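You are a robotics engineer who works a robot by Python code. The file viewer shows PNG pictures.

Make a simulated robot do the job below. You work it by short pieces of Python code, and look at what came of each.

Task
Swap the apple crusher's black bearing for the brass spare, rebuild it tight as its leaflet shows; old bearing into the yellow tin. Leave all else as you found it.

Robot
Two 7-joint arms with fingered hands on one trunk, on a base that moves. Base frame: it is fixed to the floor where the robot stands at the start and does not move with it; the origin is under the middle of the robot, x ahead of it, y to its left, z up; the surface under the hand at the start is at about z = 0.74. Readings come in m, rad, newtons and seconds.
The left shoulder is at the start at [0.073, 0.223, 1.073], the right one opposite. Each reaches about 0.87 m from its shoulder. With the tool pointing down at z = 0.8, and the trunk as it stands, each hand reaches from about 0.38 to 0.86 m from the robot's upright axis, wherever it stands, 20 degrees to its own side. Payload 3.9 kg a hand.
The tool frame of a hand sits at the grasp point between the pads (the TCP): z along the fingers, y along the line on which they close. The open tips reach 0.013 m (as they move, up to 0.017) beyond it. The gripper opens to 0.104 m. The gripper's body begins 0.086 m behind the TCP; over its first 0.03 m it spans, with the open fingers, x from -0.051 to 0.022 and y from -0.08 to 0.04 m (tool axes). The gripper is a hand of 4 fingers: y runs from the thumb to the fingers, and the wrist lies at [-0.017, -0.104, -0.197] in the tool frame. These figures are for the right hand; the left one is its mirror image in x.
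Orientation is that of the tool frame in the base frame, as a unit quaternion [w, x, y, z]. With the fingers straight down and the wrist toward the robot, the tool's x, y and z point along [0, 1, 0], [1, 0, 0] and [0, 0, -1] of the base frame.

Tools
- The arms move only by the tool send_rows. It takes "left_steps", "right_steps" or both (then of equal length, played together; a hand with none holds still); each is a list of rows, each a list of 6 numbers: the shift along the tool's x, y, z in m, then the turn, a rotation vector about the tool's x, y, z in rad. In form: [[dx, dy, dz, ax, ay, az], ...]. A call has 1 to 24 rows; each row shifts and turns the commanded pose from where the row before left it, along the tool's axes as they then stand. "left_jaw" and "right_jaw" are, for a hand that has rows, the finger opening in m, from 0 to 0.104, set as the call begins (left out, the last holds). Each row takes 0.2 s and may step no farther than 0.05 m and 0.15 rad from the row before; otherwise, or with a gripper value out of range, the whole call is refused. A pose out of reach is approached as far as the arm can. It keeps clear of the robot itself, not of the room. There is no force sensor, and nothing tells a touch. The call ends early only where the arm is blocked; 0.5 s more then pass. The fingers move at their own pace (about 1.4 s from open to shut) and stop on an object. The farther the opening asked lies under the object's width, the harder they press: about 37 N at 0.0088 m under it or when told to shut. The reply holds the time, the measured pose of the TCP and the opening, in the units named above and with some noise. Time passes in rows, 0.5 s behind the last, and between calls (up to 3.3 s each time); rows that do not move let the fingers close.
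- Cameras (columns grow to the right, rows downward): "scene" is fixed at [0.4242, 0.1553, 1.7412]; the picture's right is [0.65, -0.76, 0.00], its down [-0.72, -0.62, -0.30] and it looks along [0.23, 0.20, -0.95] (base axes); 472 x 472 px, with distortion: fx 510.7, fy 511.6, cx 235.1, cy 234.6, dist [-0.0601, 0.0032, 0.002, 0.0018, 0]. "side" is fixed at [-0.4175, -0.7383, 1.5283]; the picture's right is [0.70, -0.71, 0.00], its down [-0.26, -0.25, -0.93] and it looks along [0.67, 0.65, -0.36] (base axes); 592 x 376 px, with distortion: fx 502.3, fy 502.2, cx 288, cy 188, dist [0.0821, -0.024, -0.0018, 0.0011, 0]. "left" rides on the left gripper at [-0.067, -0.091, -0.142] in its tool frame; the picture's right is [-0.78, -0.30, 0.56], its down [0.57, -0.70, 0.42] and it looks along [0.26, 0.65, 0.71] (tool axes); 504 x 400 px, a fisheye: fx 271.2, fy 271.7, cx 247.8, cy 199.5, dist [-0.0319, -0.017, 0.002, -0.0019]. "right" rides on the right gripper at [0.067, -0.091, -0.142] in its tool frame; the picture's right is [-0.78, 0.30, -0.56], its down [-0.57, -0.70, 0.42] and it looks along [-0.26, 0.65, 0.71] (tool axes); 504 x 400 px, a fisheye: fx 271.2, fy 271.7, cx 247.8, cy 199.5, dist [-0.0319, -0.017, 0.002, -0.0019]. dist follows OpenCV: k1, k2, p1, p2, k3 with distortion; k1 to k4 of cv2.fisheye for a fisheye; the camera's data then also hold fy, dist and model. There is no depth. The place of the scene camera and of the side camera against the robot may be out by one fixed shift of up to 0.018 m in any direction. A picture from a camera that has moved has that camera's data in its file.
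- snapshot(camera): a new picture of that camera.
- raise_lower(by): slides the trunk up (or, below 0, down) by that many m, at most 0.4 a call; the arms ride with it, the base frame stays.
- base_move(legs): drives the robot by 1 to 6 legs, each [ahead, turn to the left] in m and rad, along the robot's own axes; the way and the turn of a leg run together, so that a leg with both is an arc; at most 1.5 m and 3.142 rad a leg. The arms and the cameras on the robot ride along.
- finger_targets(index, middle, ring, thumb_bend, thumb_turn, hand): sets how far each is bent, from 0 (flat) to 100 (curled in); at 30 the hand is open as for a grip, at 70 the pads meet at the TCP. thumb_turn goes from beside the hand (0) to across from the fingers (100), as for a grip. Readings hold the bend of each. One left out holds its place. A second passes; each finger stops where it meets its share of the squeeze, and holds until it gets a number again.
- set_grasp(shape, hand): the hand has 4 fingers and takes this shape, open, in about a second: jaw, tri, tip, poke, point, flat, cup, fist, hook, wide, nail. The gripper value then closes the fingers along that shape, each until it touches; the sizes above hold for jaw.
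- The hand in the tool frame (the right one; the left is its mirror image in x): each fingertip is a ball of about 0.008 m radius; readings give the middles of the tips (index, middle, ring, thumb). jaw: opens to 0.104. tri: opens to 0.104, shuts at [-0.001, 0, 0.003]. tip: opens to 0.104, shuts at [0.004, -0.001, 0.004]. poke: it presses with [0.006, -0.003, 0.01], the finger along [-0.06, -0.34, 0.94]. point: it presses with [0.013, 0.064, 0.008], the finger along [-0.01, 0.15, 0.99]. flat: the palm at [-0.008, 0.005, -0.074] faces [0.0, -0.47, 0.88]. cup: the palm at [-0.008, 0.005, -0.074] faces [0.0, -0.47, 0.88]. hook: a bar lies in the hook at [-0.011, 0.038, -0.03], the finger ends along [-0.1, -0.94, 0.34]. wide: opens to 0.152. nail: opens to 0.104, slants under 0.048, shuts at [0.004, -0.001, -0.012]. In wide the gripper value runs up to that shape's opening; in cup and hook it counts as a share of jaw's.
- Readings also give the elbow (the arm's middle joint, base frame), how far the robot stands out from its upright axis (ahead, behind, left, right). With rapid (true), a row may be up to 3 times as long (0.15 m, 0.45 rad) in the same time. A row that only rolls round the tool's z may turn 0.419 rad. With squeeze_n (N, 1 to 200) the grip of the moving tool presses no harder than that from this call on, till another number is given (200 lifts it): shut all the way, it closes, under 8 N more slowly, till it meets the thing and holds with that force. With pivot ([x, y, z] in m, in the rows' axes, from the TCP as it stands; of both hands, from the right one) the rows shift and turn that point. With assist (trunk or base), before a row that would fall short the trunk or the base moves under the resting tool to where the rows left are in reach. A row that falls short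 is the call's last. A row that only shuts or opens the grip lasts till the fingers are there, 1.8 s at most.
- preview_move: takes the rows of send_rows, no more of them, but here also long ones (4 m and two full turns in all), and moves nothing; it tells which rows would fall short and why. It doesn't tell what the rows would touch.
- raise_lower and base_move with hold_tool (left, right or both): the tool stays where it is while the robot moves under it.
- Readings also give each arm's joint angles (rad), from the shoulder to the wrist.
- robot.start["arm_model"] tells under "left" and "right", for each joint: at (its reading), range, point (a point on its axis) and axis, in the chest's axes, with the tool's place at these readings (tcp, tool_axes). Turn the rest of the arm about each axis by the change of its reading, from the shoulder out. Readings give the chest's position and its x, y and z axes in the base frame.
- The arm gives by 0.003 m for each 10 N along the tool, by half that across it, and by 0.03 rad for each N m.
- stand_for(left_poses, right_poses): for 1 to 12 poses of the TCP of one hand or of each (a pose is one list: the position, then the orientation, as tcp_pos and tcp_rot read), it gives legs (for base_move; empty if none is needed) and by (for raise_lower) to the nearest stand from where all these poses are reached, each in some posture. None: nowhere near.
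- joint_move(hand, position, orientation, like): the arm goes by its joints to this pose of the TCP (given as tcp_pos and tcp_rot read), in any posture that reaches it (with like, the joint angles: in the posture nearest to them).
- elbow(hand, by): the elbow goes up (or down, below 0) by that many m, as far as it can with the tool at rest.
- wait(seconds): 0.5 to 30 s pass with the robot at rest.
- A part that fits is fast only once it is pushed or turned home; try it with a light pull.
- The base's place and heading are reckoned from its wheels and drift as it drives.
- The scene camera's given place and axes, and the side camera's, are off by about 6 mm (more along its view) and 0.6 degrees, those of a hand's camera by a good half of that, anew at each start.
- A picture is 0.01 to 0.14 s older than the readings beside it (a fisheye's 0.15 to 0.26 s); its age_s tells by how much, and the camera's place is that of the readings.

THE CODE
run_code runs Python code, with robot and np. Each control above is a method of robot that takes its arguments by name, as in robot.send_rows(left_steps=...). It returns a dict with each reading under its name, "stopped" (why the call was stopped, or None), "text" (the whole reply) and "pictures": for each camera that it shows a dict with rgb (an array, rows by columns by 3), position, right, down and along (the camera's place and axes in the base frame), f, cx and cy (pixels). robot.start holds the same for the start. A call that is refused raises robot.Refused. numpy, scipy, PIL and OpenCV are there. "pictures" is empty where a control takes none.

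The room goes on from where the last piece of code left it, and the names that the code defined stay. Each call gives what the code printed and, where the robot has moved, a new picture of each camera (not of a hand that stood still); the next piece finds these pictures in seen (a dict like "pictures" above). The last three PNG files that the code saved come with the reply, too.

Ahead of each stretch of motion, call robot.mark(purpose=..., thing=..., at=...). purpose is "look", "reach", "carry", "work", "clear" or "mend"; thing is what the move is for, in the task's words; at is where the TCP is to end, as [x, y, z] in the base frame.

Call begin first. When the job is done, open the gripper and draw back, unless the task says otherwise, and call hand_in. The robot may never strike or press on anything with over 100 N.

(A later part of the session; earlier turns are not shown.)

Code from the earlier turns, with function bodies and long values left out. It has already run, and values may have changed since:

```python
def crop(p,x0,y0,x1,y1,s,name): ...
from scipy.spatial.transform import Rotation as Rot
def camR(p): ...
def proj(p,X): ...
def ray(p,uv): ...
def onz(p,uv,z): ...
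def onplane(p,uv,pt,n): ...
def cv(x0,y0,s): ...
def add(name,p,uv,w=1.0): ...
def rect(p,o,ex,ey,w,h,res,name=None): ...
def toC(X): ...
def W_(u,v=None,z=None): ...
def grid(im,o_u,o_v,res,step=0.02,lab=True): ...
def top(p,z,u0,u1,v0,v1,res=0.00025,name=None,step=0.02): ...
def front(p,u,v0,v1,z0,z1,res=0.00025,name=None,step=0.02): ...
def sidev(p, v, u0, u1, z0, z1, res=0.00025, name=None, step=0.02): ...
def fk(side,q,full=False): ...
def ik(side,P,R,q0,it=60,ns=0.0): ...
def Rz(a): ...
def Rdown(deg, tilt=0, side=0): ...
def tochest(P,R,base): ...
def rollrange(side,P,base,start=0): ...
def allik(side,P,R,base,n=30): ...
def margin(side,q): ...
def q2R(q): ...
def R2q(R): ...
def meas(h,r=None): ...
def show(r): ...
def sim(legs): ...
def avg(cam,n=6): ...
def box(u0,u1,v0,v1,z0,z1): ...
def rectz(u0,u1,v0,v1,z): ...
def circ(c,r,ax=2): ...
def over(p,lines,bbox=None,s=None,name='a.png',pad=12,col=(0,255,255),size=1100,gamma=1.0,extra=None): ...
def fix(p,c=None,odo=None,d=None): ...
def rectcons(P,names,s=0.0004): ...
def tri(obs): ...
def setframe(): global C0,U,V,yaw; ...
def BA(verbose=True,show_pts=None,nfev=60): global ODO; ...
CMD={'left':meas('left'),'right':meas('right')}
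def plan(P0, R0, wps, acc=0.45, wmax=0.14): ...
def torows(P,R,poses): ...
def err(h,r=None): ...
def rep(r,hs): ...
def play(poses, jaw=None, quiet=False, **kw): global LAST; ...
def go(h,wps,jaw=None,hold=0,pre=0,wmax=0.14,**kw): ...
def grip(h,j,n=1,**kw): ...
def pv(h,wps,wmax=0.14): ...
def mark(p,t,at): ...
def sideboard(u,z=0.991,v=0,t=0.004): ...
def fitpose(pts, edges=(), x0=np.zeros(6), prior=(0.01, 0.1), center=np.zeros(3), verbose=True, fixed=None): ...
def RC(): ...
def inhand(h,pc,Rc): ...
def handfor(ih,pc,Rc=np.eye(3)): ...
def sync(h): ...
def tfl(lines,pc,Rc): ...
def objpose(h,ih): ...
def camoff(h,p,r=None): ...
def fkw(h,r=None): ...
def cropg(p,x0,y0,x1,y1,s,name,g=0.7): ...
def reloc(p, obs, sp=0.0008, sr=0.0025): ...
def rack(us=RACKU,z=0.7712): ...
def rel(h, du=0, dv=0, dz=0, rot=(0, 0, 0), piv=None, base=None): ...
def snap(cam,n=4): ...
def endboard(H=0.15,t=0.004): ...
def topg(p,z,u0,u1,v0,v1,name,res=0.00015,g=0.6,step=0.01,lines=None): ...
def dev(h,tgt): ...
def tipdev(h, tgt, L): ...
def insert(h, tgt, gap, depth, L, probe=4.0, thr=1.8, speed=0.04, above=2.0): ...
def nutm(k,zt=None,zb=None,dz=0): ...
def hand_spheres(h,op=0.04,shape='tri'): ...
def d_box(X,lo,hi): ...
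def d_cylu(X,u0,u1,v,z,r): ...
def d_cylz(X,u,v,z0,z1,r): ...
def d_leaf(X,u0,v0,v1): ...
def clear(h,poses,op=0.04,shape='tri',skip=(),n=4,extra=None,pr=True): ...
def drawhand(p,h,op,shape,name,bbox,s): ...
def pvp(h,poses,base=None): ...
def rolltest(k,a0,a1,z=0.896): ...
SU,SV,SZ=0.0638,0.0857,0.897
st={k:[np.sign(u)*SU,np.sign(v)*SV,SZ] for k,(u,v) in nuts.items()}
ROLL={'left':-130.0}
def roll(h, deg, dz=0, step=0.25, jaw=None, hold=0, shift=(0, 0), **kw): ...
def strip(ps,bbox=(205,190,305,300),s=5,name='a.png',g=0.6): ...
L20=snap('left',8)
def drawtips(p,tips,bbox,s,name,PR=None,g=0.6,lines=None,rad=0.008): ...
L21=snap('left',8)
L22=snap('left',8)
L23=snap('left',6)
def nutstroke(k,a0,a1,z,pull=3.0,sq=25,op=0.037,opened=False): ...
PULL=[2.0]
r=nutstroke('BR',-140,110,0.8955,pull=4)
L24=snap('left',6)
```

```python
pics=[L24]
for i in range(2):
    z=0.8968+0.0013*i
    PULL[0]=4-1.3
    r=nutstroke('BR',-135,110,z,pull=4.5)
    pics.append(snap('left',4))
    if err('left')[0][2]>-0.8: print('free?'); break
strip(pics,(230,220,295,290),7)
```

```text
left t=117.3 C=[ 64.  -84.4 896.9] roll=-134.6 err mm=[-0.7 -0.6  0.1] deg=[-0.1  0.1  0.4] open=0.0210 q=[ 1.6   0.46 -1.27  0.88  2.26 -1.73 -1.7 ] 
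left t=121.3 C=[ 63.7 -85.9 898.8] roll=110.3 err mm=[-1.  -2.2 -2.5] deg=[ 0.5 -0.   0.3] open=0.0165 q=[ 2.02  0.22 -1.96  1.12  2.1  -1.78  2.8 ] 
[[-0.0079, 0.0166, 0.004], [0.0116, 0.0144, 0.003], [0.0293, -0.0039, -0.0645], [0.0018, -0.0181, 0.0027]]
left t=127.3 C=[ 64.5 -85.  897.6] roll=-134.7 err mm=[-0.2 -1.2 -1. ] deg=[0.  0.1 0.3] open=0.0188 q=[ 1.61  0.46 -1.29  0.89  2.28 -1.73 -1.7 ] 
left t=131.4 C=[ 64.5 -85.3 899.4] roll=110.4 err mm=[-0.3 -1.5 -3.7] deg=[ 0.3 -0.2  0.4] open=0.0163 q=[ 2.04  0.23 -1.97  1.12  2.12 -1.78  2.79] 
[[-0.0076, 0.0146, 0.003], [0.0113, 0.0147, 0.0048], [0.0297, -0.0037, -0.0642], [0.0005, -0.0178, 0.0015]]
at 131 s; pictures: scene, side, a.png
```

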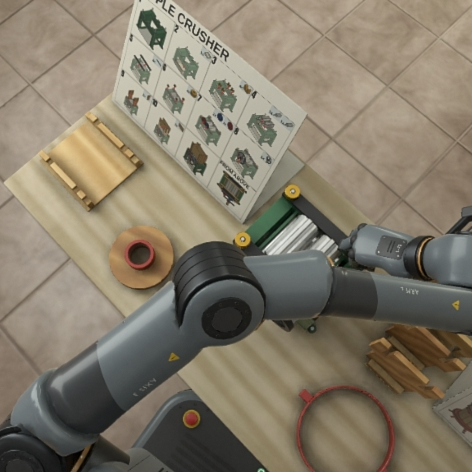

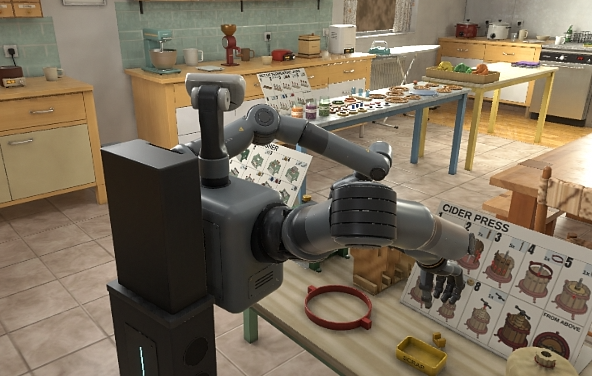

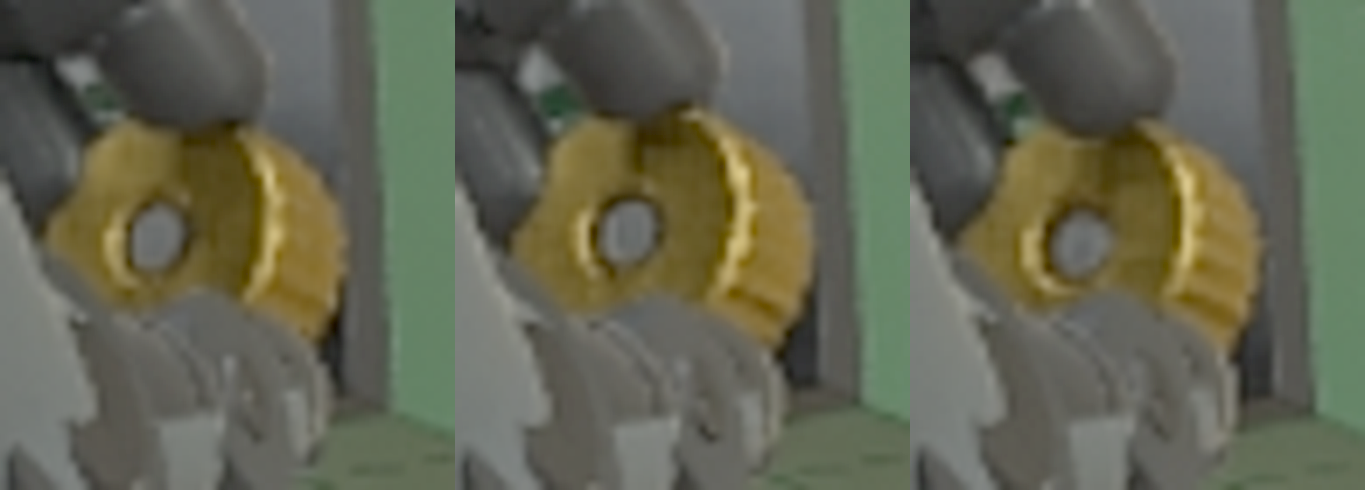

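```python
THUMB=np.array([0.0004,-0.029,0.003])
def orbit_poses(h,k,circles,z0,z1,rho=0.0193,nper=12,off=None,back=True):
    # thumb runs round the nut; circles>0 anticlockwise. z0,z1: TCP height at start and end
    u,v,_=st[k]; R=CMD[h][1]; c=W_(u,v,0)+(0 if off is None else off); t=R@THUMB; ph0=np.arctan2(t[1],t[0]); n=int(round(abs(circles)*nper)); ps=[]
    for i in range(n+1):
        ph=ph0+np.sign(circles)*2*np.pi*i/nper; P=c+rho*np.array([np.cos(ph),np.sin(ph),0])-np.array([t[0],t[1],0]); P[2]=z0+(z1-z0)*i/n+(0 if off is None else off[2])
        ps.append((P,R))
    return ps
h='left'
P,R=CMD[h]; P1=P-[0,0,0.0045]; a=np.radians(-45-ROLL[h]); n=8; w=np.ones(n); w[0]=w[-1]=0.5; f=np.cumsum(w)/w.sum()
ps=[((P+P1)/2,R),(P1,R),(P1,R)]+[(P1,R@Rot.from_rotvec([0,0,-a*x]).as_matrix()) for x in f]
r=play({h:ps+ps[-1:]},{h:0.04}); ROLL[h]=-45; print(r['left_fingertips'])
L25=snap('left',5)
ps=orbit_poses('left','BR',2,0.8975,0.9015)
clear('left',ps,0.04)
over(L25,nutm('BR',dz=0.005),bbox=(215,200,310,300),name='a.png',gamma=0.6,extra=nutm('BR'));
```

```text
left t=134.6 C=[ 63.7 -83.9 899.1] roll=-44.7 err mm=[-1.1 -0.2  0.5] deg=[ 0.2 -0.2  0.3] open=0.0399 q=[ 2.04  0.93 -2.02  1.88  1.85 -0.42  0.26] 
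[[-0.0085, 0.028, 0.0039], [0.0118, 0.0285, 0.004], [0.0307, -0.0076, -0.0533], [-0.0005, -0.0294, 0.0029]]
clear: barB 5mm(row 0, z3) | rollR 19mm(row 11, z3) | frame 21mm(row 0, z3) | racksides 41mm(row 4, z4)
a.png left cv(215,200,11)
at 135 s; pictures: scene, left, side, a.png
```

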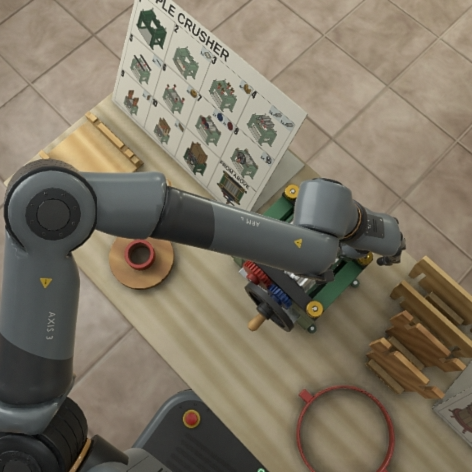

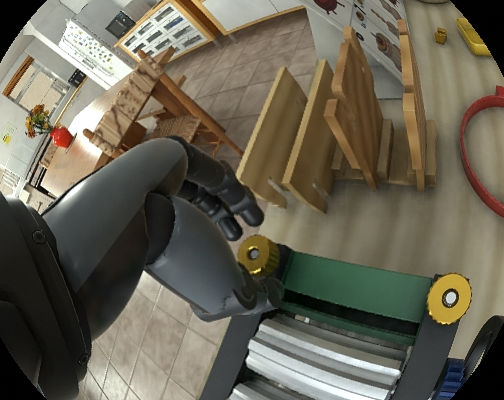

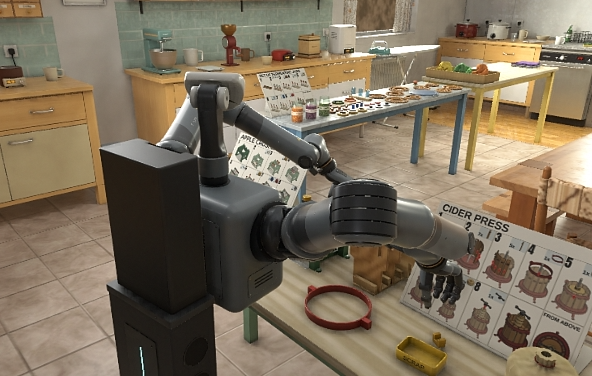

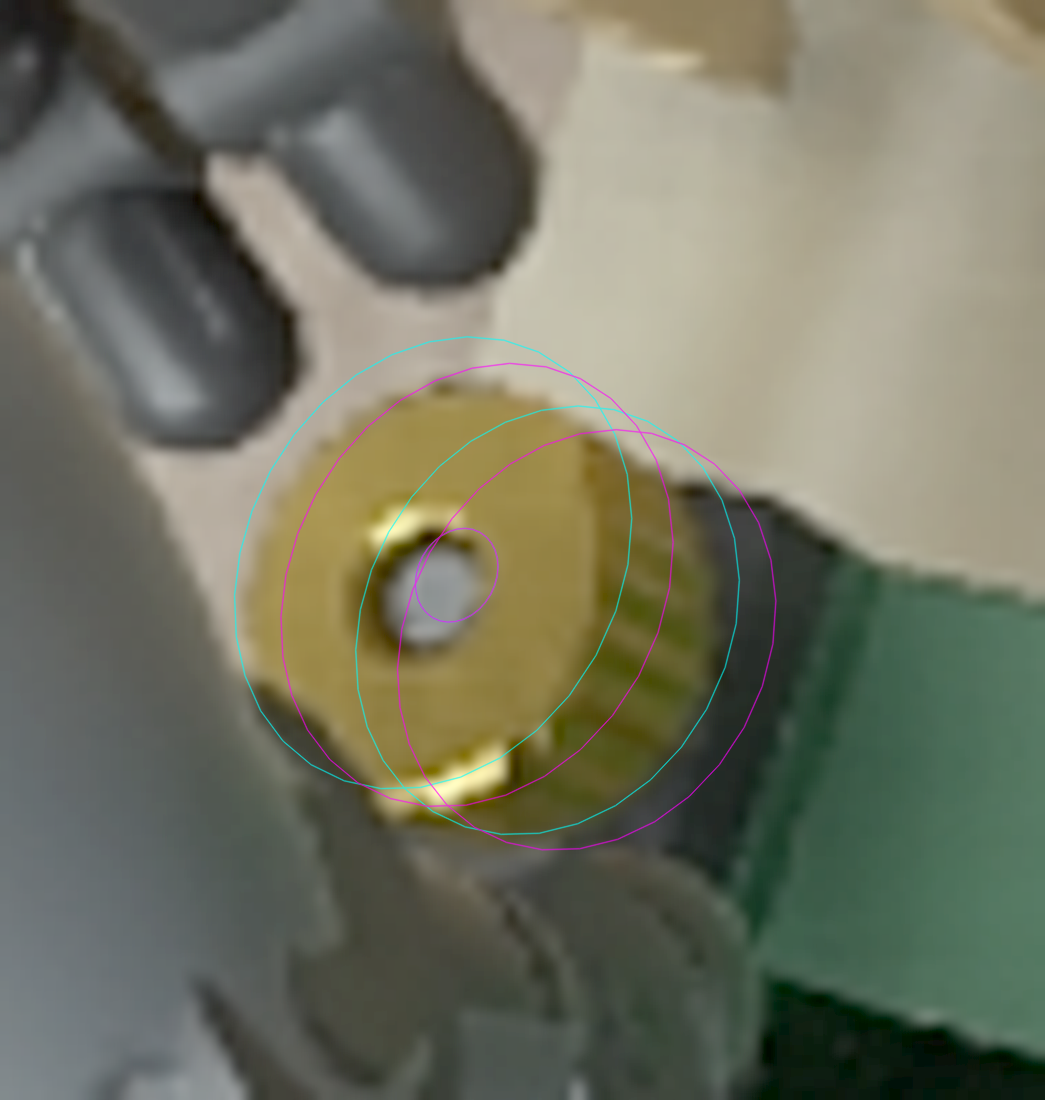

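```python
NR=0.013
a=cv(215,200,11)
Xs=onz(fix(L25),a(433,598),SZ); print(toC(Xs)*1000)
def offs(k,X):
    o=X-W_(*st[k][:2],X[2]); o=o+(CMD['left'][0]-meas('left')[0]); return o
off=offs('BR',Xs); print(off)
THUMB=np.array([-0.0005,-0.0294,0.003])
ps=orbit_poses('left','BR',2,0.897,0.899,rho=0.019,nper=11,off=off)
home=(CMD['left'][0]+[0,0,0.001],CMD['left'][1])
r=play({'left':ps+[home]})
r=robot.wait(seconds=0.5); LAST=r
L26=snap('left',5)
strip([L25,L26],(225,220,295,290),10)
```

```text
[ 64.8398 -83.9188 897.    ]
[ 0.0023  0.0018 -0.0005]
left t=139.9 C=[ 63.9 -85.7 899.3] roll=-44.7 err mm=[-0.8 -2.  -0.3] deg=[-0.1 -0.   0.3] open=0.0393 q=[ 2.02  0.95 -1.99  1.88  1.84 -0.44  0.26]
at 140 s; pictures: scene, side, a.png
```

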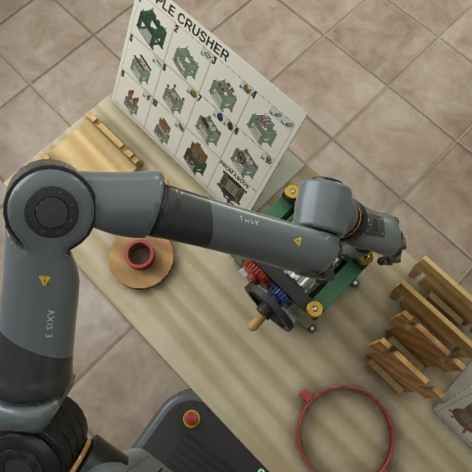

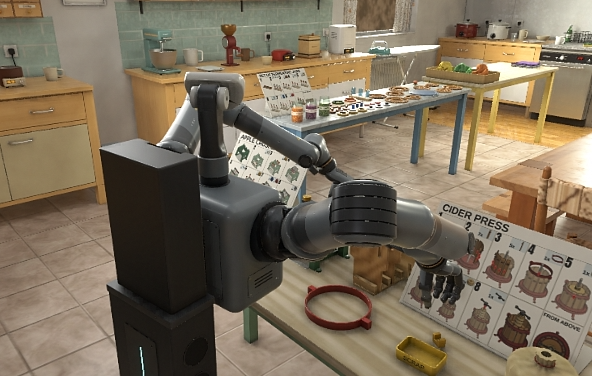

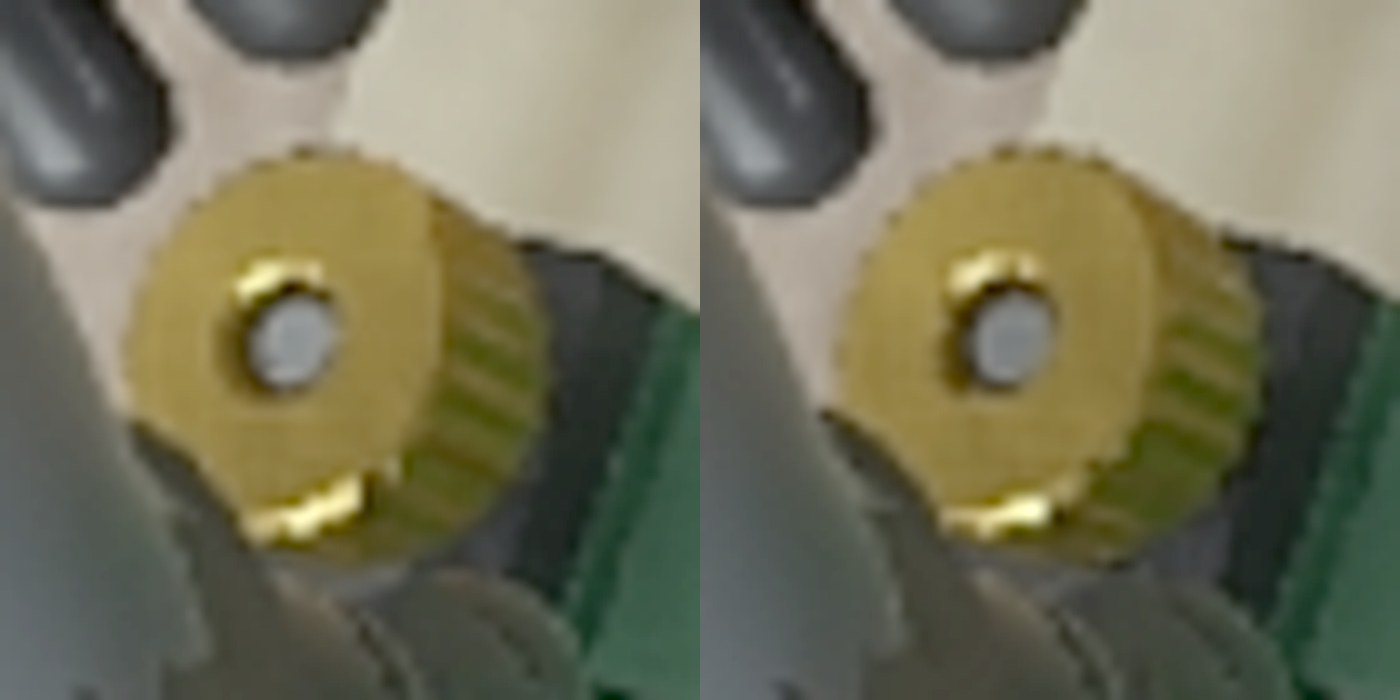

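```python
b=cv(225,220,10)
Xs=onz(fix(L26),b(1010-700,343),SZ); P,R=meas('left'); d=Xs-P; print('stud in tool',R.T@d*1000, 'earlier',L25['tcp'][1].T@(onz(fix(L25),a(433,598),SZ)-L25['tcp'][0])*1000)
r=grip('left',0.0,squeeze_n=15); print(r['left_fingertips'])
P,R=CMD['left']
w=[(P+[0,0,0.008],R@Rot.from_rotvec([0,0,-0.5]).as_matrix(),0.012)]
r=go('left',w,hold=2); ROLL['left']+=np.degrees(0.5); print(r['left_fingertips'])
L27=snap('left',5)
strip([L26,L27],(225,220,295,290),10)
```

```text
stud in tool [-0.0817  0.1089  2.4003] earlier [0.8397 0.8175 2.1034]
left t=141.7 C=[ 64.3 -86.2 899.5] roll=-44.7 err mm=[-0.4 -2.4 -0.1] deg=[-0.1 -0.   0.3] open=0.0178 q=[ 2.02  0.94 -1.99  1.87  1.85 -0.44  0.26] 
[[-0.008, 0.0176, 0.0052], [0.0111, 0.0134, 0.0048], [0.0307, -0.0076, -0.0533], [0.0001, -0.0196, 0.0033]]
left t=143.4 C=[ 67.2 -83.4 909. ] roll=-16.2 err mm=[2.5 0.4 1.4] deg=[ 0.3 -0.5  0.1] open=0.0120 q=[ 2.15  0.9  -2.15  2.    1.24 -0.54  1.31] 
[[-0.008, 0.0106, 0.0027], [0.0106, 0.0078, 0.0009], [0.0301, -0.0051, -0.0637], [-0.0009, -0.0111, 0.0011]]
at 143 s; pictures: scene, left, side, a.png
```

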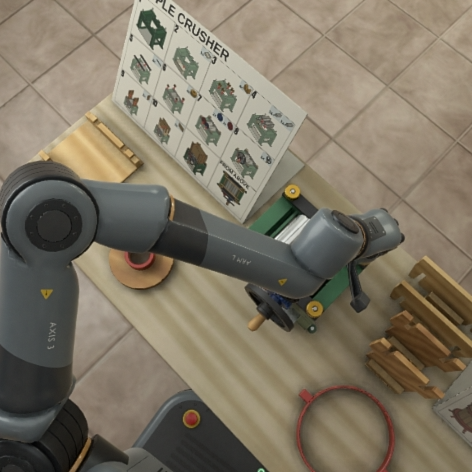

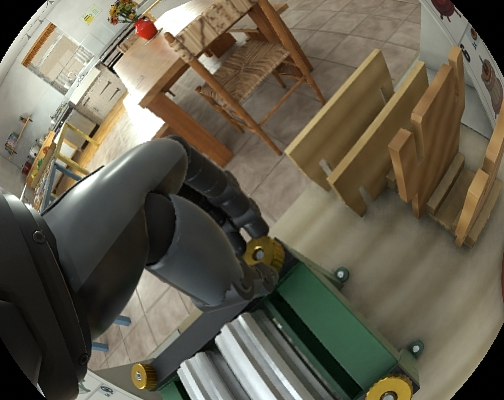

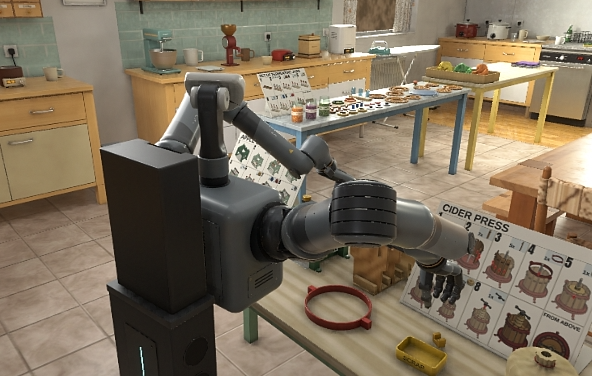

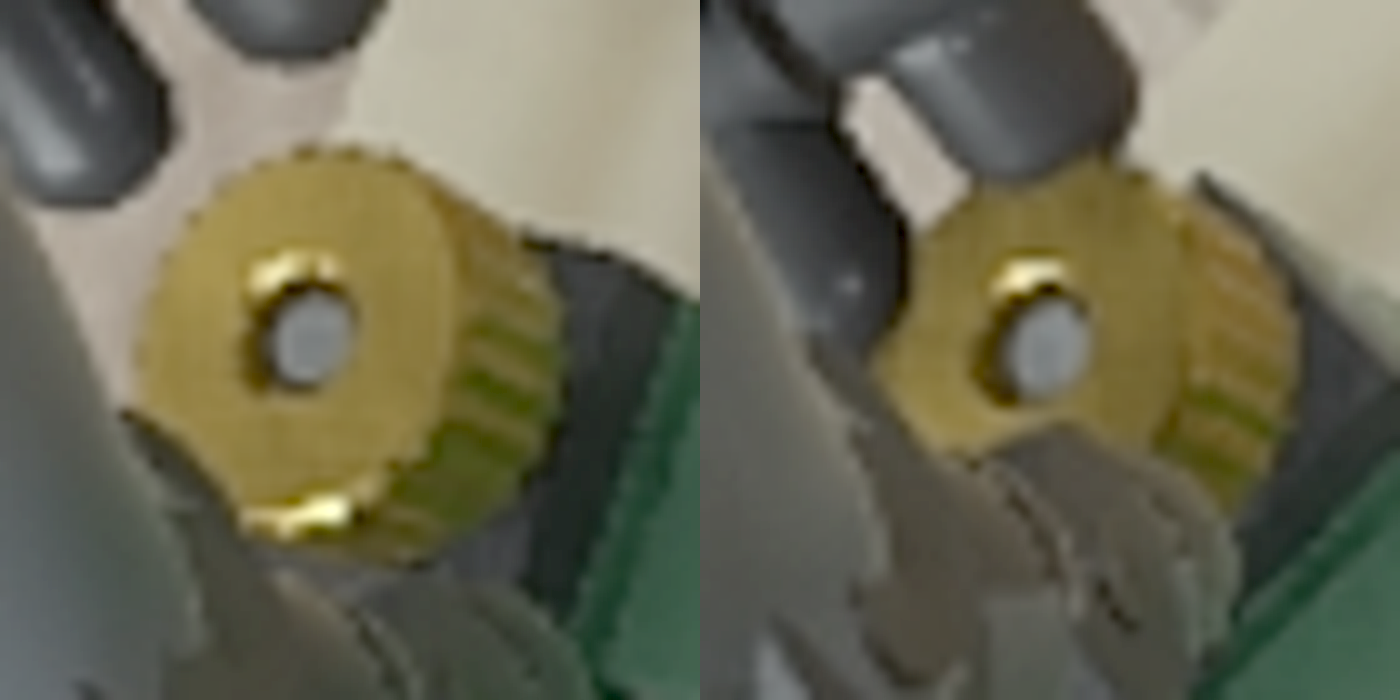

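```python
mark('mend','back right thumb nut',W_(*st['BR'][:2],0.897))
r=grip('left',0.038)
print(LAST['left_elbow'])
r=robot.elbow(hand='left',by=-0.14); LAST=r; print(r['text'][:200]); rep(r,['left']); print(r['left_elbow'])
sync('left')
r=go('left',[(W_(*st['BR'][:2],0.8975),Rdown(ROLL['left']),0.04)],hold=2)
L28=snap('left',8)
a=cropg(L28,225,220,295,290,14,'a.png',0.6)
```

```text
left t=144.6 C=[ 65.2 -85.4 907.1] roll=-16.4 err mm=[ 0.5 -1.7 -0.5] deg=[ 0.2 -0.3 -0. ] open=0.0373 q=[ 2.15  0.9  -2.15  2.    1.24 -0.54  1.31] 
[0.4199, 0.41, 1.2612]
time_s: 146.2
left_tcp_pos: [0.7275, 0.1309, 0.9081]
left_tcp_rot: [0.0, 0.824, 0.566, 0.003]
left_opening: 0.0374
left_shape: tri
left_bend: [55.0, 55.0, 95.0, 57.0, 100.0]
left_fingertips: [[-0.0094
left t=146.2 C=[ 64.5 -82.9 908.1] roll=-16.3 err mm=[-0.3  0.9  0.5] deg=[ 0.2 -0.3  0. ] open=0.0374 q=[ 1.48  0.98 -1.4   1.99  1.08 -1.03  1.05] 
[0.4398, 0.4762, 1.1226]
left t=147.2 C=[ 63.7 -86.6 897.6] roll=-16.3 err mm=[-0.1 -0.9  0.1] deg=[-0.2  0.   0. ] open=0.0374 q=[ 1.47  0.97 -1.41  1.99  1.06 -1.02  1.06]
at 147 s; pictures: scene, left, side, a.png
```

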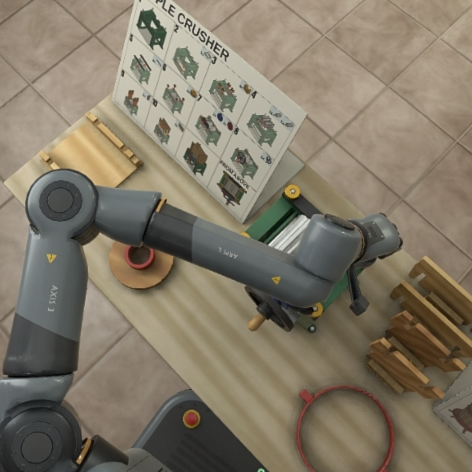

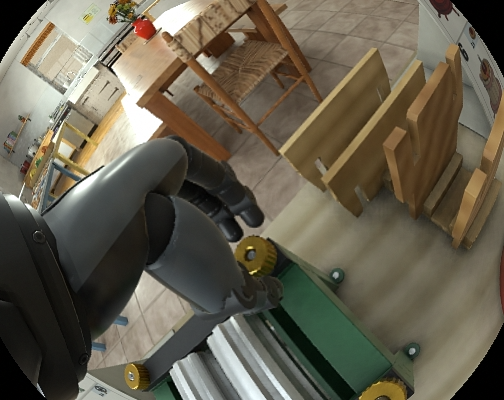

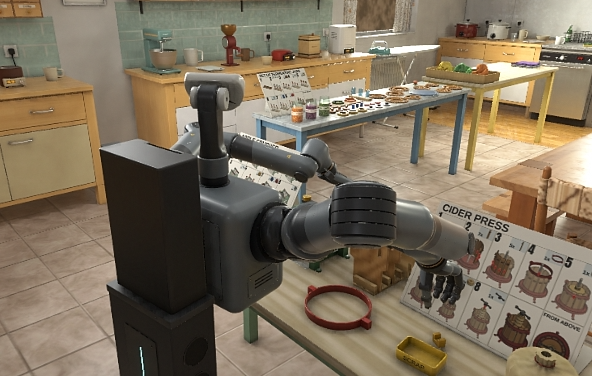

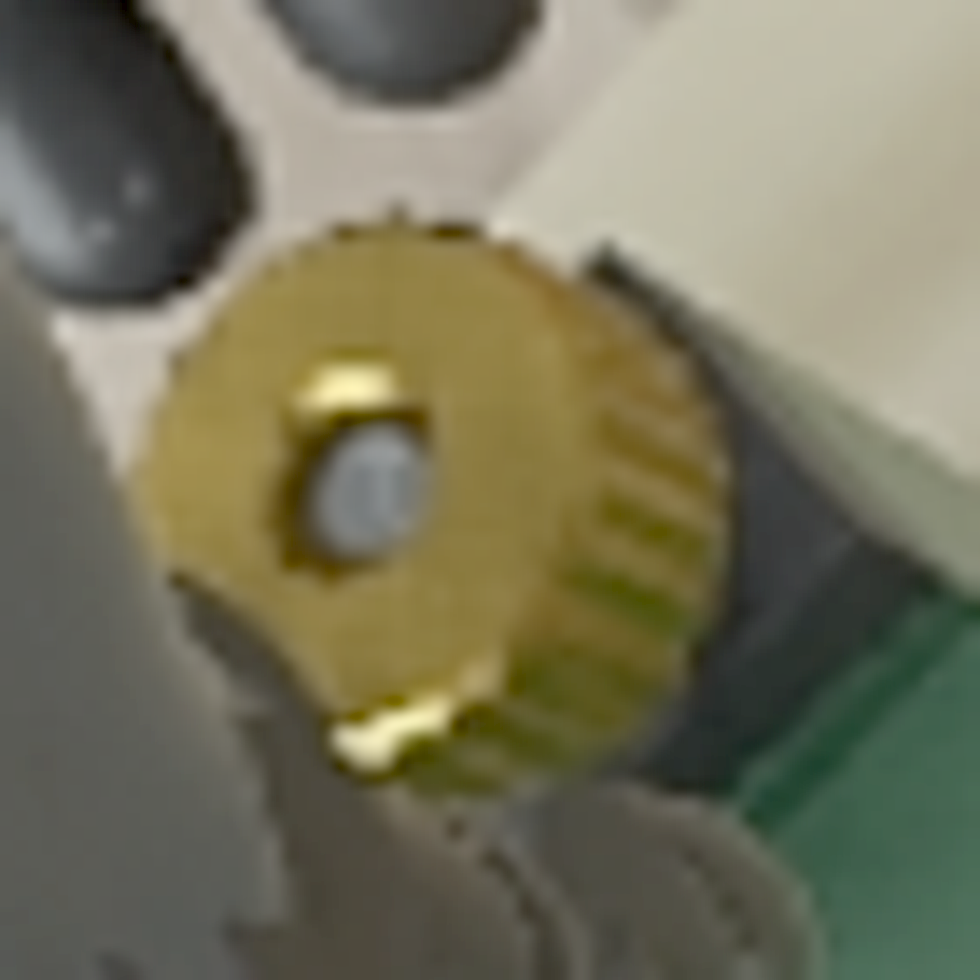

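```python
P,R=meas('left'); print('stud in tool',R.T@(onz(fix(L28),a(370,490),SZ)-P)*1000)
mark('work','back right thumb nut',W_(*st['BR'][:2],0.903))
r=grip('left',0.0,squeeze_n=30); print(r['left_fingertips'])
L29=snap('left',6)
r=go('left',[(*rel('left',dz=5),0.015)],hold=2); print(r['left_fingertips'])
L30=snap('left',6)
strip([L29,L30],(225,220,295,290),10)
```

```text
stud in tool [2.332  0.2766 0.5937]
left t=148.5 C=[ 62.7 -87.2 897.3] roll=-16.3 err mm=[-1.1 -1.5 -0.2] deg=[-0.2  0.1  0. ] open=0.0198 q=[ 1.47  0.97 -1.41  1.99  1.06 -1.02  1.06] 
[[-0.0079, 0.0162, 0.0037], [0.0106, 0.0159, 0.0035], [0.0306, -0.0065, -0.056], [-0.0006, -0.0183, 0.002]]
left t=149.7 C=[ 63.2 -87.2 898. ] roll=-16.4 err mm=[-0.6 -1.5 -4.5] deg=[-0.2  0.3 -0. ] open=0.0154 q=[ 1.47  0.97 -1.41  1.99  1.06 -1.02  1.06] 
[[-0.0079, 0.0162, 0.0037], [0.0106, 0.0161, 0.0042], [0.0296, -0.0061, -0.0642], [-0.0006, -0.0183, 0.002]]
at 150 s; pictures: scene, left, side, a.png
```

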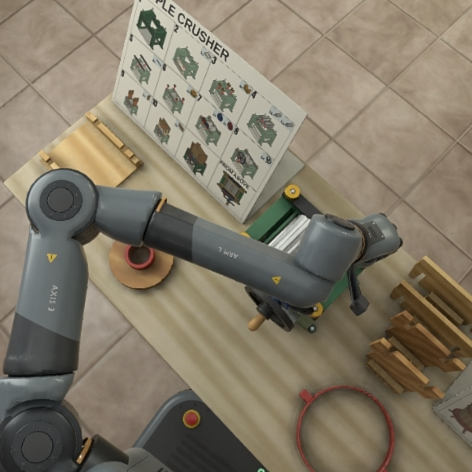

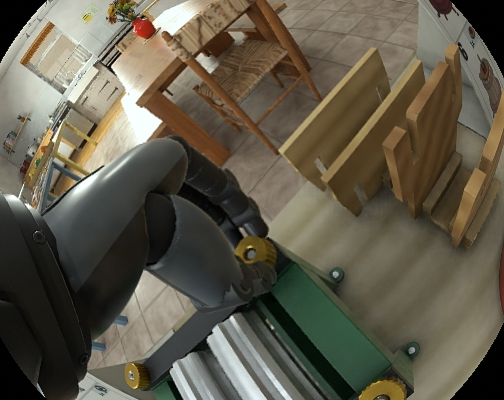

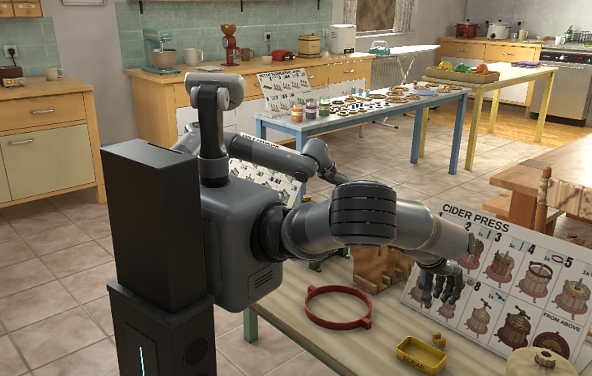

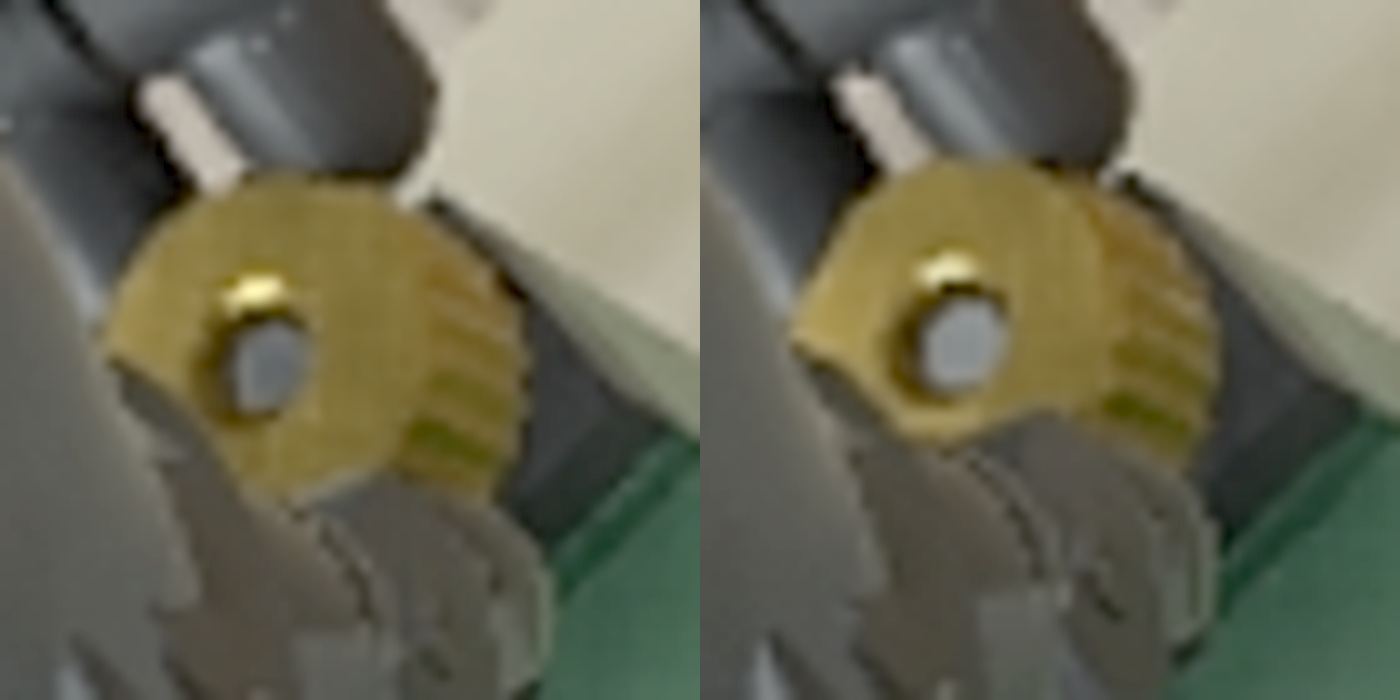

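```python
Xs=onz(fix(L28),a(370,490),SZ); Pm=L28['tcp'][0]; Pc=CMD['left'][0]-[0,0,0.005]
off=(Xs-W_(*st['BR']))*0.7+(Pc-Pm)*0.7; off[2]=0; print(off)
P,R=CMD['left']
r=play({'left':[(P-[0,0,0.0025],R),(Pc,R),(Pc,R)]},{'left':0.04},quiet=True)
ps=orbit_poses('left','BR',2,0.8970,0.8995,rho=0.0165,nper=11,off=off)
home=(W_(*st['BR'][:2],0.900)+off,R)
r=play({'left':ps+[home]}); LAST=robot.wait(seconds=0.5); print(LAST['left_fingertips'])
L31=snap('left',6)
strip([L28,L31],(225,220,295,290),10)
```

```text
[0.0008 0.0015 0.    ]
left t=156.1 C=[ 63.1 -84.7 899.3] roll=-16.3 err mm=[-1.3 -0.5 -0.7] deg=[-0.2  0.   0. ] open=0.0398 q=[ 1.47  0.97 -1.4   1.99  1.06 -1.02  1.06] 
[[-0.0086, 0.0281, 0.0039], [0.0111, 0.0273, 0.0038], [0.0305, -0.0067, -0.0537], [0.0001, -0.0287, 0.0033]]
at 157 s; pictures: scene, left, side, a.png
```

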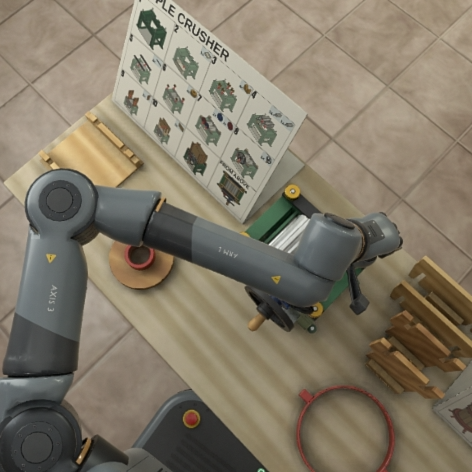

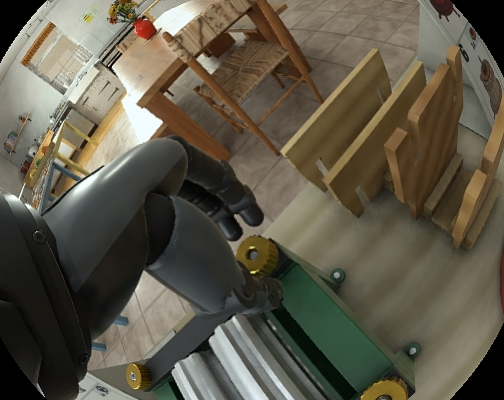

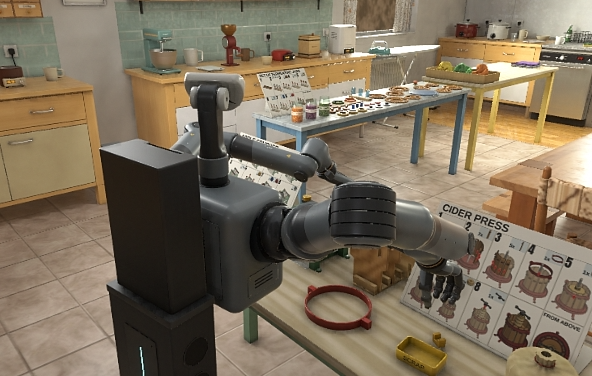

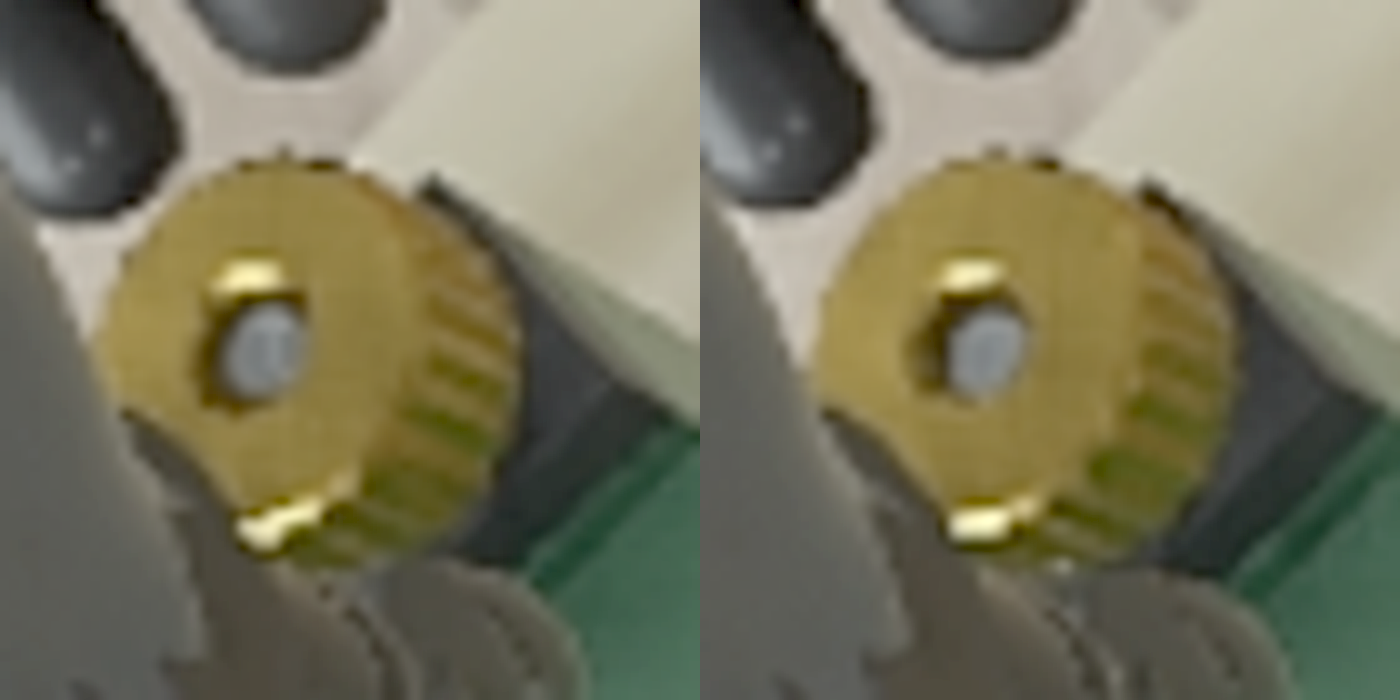

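```python
def rollposes(P,R,deg,step=0.3):
    a=np.radians(deg); n=max(2,int(np.ceil(abs(a)/step+1))); w=np.ones(n); w[0]=w[-1]=0.5; f=np.cumsum(w)/w.sum()
    return [(P,R@Rot.from_rotvec([0,0,-a*x]).as_matrix()) for x in f]
h='left'; P,R=CMD[h]; P1=W_(*st['BR'][:2],0.8975)+np.array([0.0005,0.0008,0])
r=play({h:[(P1,R)]+rollposes(P1,R,-130-ROLL[h],0.36)}); ROLL[h]=-130
r=grip(h,0.0,squeeze_n=30); print(r['left_fingertips'])
P,R=CMD[h]; P2=P+[0,0,0.004]
ps=[(P,R),(P,R),(P+[0,0,0.002],R),(P2,R)]+rollposes(P2,R,240,0.27)
r=play({h:ps+ps[-1:]}); ROLL[h]=110; print(r['left_fingertips'])
L32=snap('left',6)
strip([L30,L32],(225,220,295,290),10)
```

```text
left t=158.6 C=[ 63.1 -86.6 898.4] roll=-130.1 err mm=[-1.2 -1.7  0.9] deg=[-0.6  0.3 -0.1] open=0.0398 q=[ 1.48  0.47 -1.06  0.97  2.1  -1.74 -1.56] 
left t=160.1 C=[ 63.1 -86.2 898. ] roll=-130.0 err mm=[-1.1 -1.3  0.5] deg=[-0.3  0.3  0. ] open=0.0184 q=[ 1.48  0.47 -1.06  0.97  2.09 -1.74 -1.56] 
[[-0.0079, 0.0163, 0.0047], [0.0116, 0.0125, 0.0033], [0.0297, -0.0067, -0.0556], [0.0006, -0.0202, 0.003]]
left t=165.0 C=[ 62.9 -85.8 900.2] roll=110.1 err mm=[-1.3 -1.  -1.3] deg=[-0.1 -0.   0.1] open=0.0150 q=[ 1.92  0.28 -1.79  1.15  1.94 -1.87  2.85] 
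[[-0.0079, 0.0163, 0.0047], [0.0115, 0.014, 0.0037], [0.03, -0.0038, -0.0642], [-0.0007, -0.0178, 0.0018]]
at 165 s; pictures: scene, left, side, a.png
```

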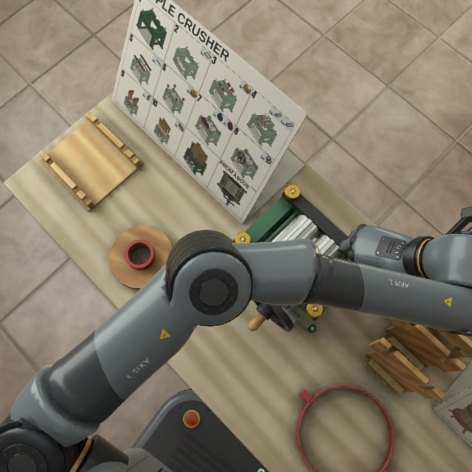

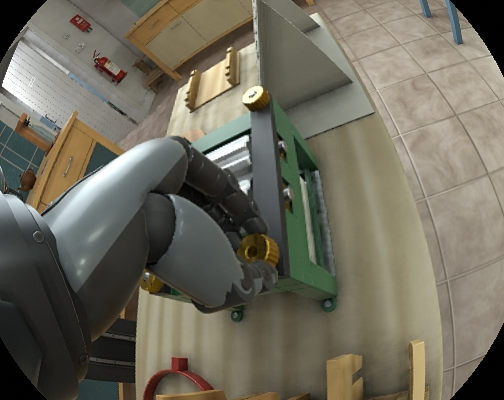

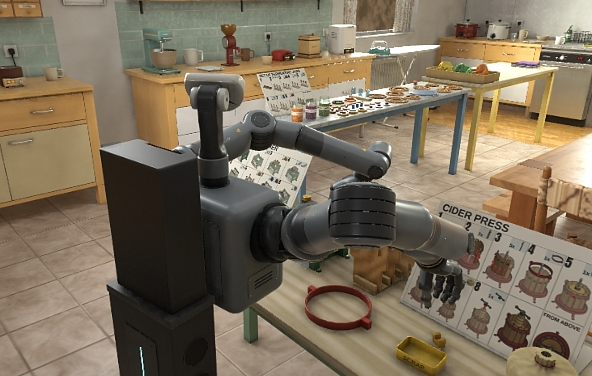

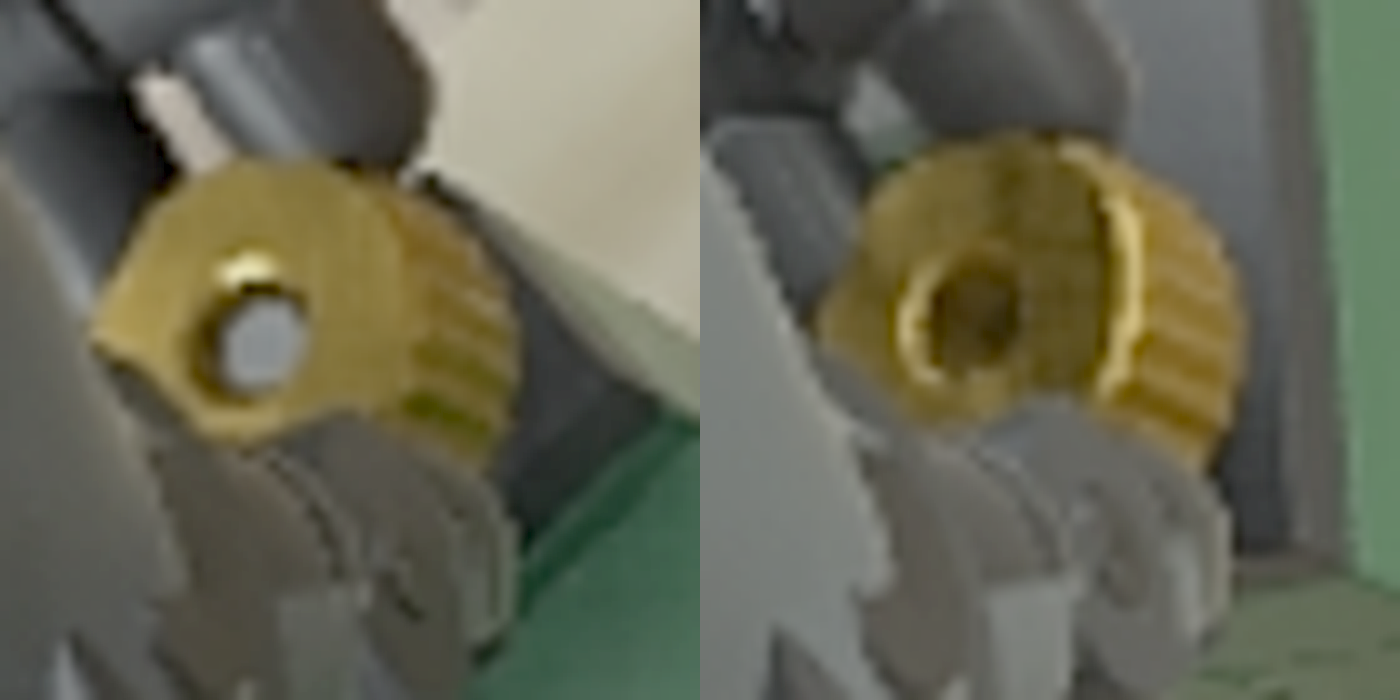

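```python
z0=meas('left')[0][2]
r=go('left',[(*rel('left',dz=5),0.02)]); 
if meas('left')[0][2]-z0>0.003:
    r=go('left',[(*rel('left',dz=17),0.05)],hold=2)
print(r['left_fingertips'])
L33=snap('left',6)
strip([L32,L33],(215,205,315,305),7)
```

```text
left t=165.8 C=[ 64.2 -85.9 904.4] roll=110.0 err mm=[-0.  -1.  -2.1] deg=[-0.   0.2 -0. ] open=0.0153 q=[ 1.97  0.26 -1.85  1.13  2.   -1.84  2.82] 
left t=166.6 C=[ 64.8 -86.9 921.5] roll=110.0 err mm=[ 0.6 -2.  -2. ] deg=[-0.4  0.  -0. ] open=0.0158 q=[ 2.03  0.26 -1.9   1.12  2.07 -1.84  2.79] 
[[-0.0081, 0.0162, 0.0031], [0.0108, 0.0133, 0.0027], [0.03, -0.0038, -0.0642], [-0.0015, -0.0184, 0.0035]]
at 167 s; pictures: scene, left, side, a.png
```

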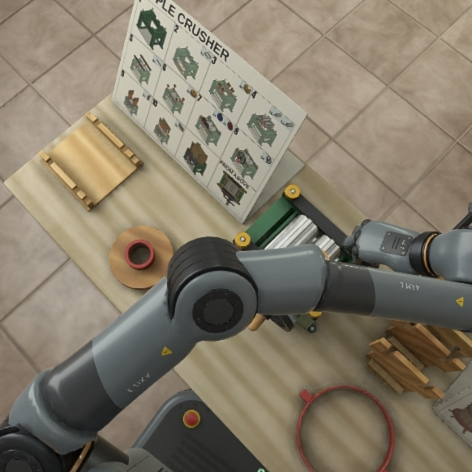

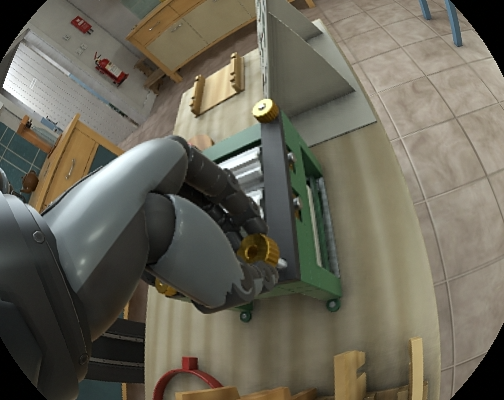

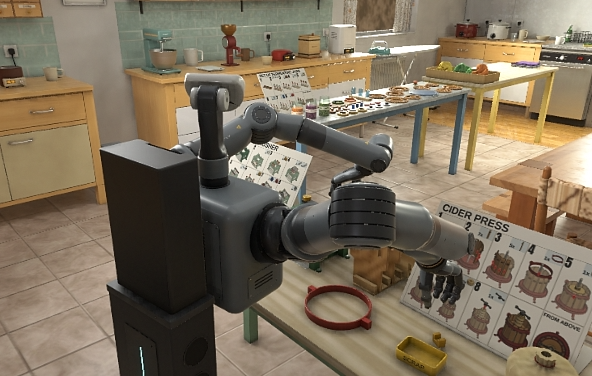

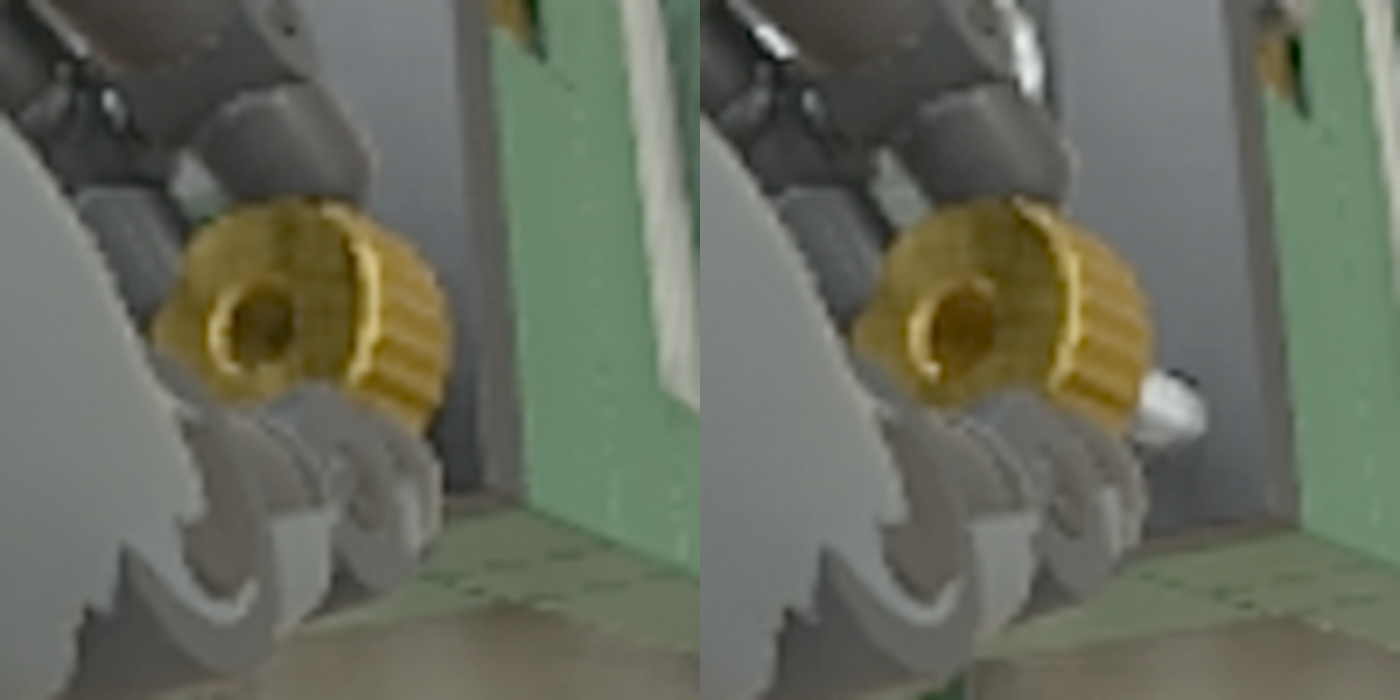

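```python
NUTP={'BR':(-0.235,-0.10),'FR':(-0.235,-0.04),'BL':(-0.235,0.02),'FL':(-0.235,0.08)}
def parknut(k,zt=0.7565,rl=80,via=None):
    u,v=NUTP[k]; sync('left'); P,R=CMD['left']; c=toC(P)
    mark('carry',k_name[k]+' thumb nut',W_(u,v,zt))
    w=[(W_(c[0]-0.01,c[1],0.965),None,0.15,0.03)]+(via or [])+[(W_(u+0.02,v,0.955),Rdown(rl),0.22,0.06),(W_(u,v,0.80),Rdown(rl),0.2,0.02),(W_(u,v,zt+0.006),None,0.1,0.002),(W_(u,v,zt),None,0.02)]
    ps=plan(*CMD['left'],w); clear('left',ps[2:],0.026,skip=['table']); pv('left',w)
    return w
k_name={'BR':'back right','FR':'front right','BL':'back left','FL':'front left'}
w=parknut('BR')
```

```text
clear: wheel 39mm(row 3, z4) | hoop 52mm(row 12, z-32) | barF 66mm(row 2, z4) | rollR 68mm(row 1, z4)
15 rows: left hand would fall short: row 11, 12, 13, 14, 15 (row 11: the arm would meet the robot's body; short by 0.017 m and 0.0 rad; the last pose is in reach with the trunk moved by -0.05 m; with assist the robot looks for a place from which the rows are in reach)
left fingertips at the last pose, as now bent (base frame): [[0.438, 0.152, 0.755], [0.419, 0.154, 0.756], [0.397, 0.142, 0.823], [0.423, 0.121, 0.755]]
at 167 s; pictures: scene, side
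```

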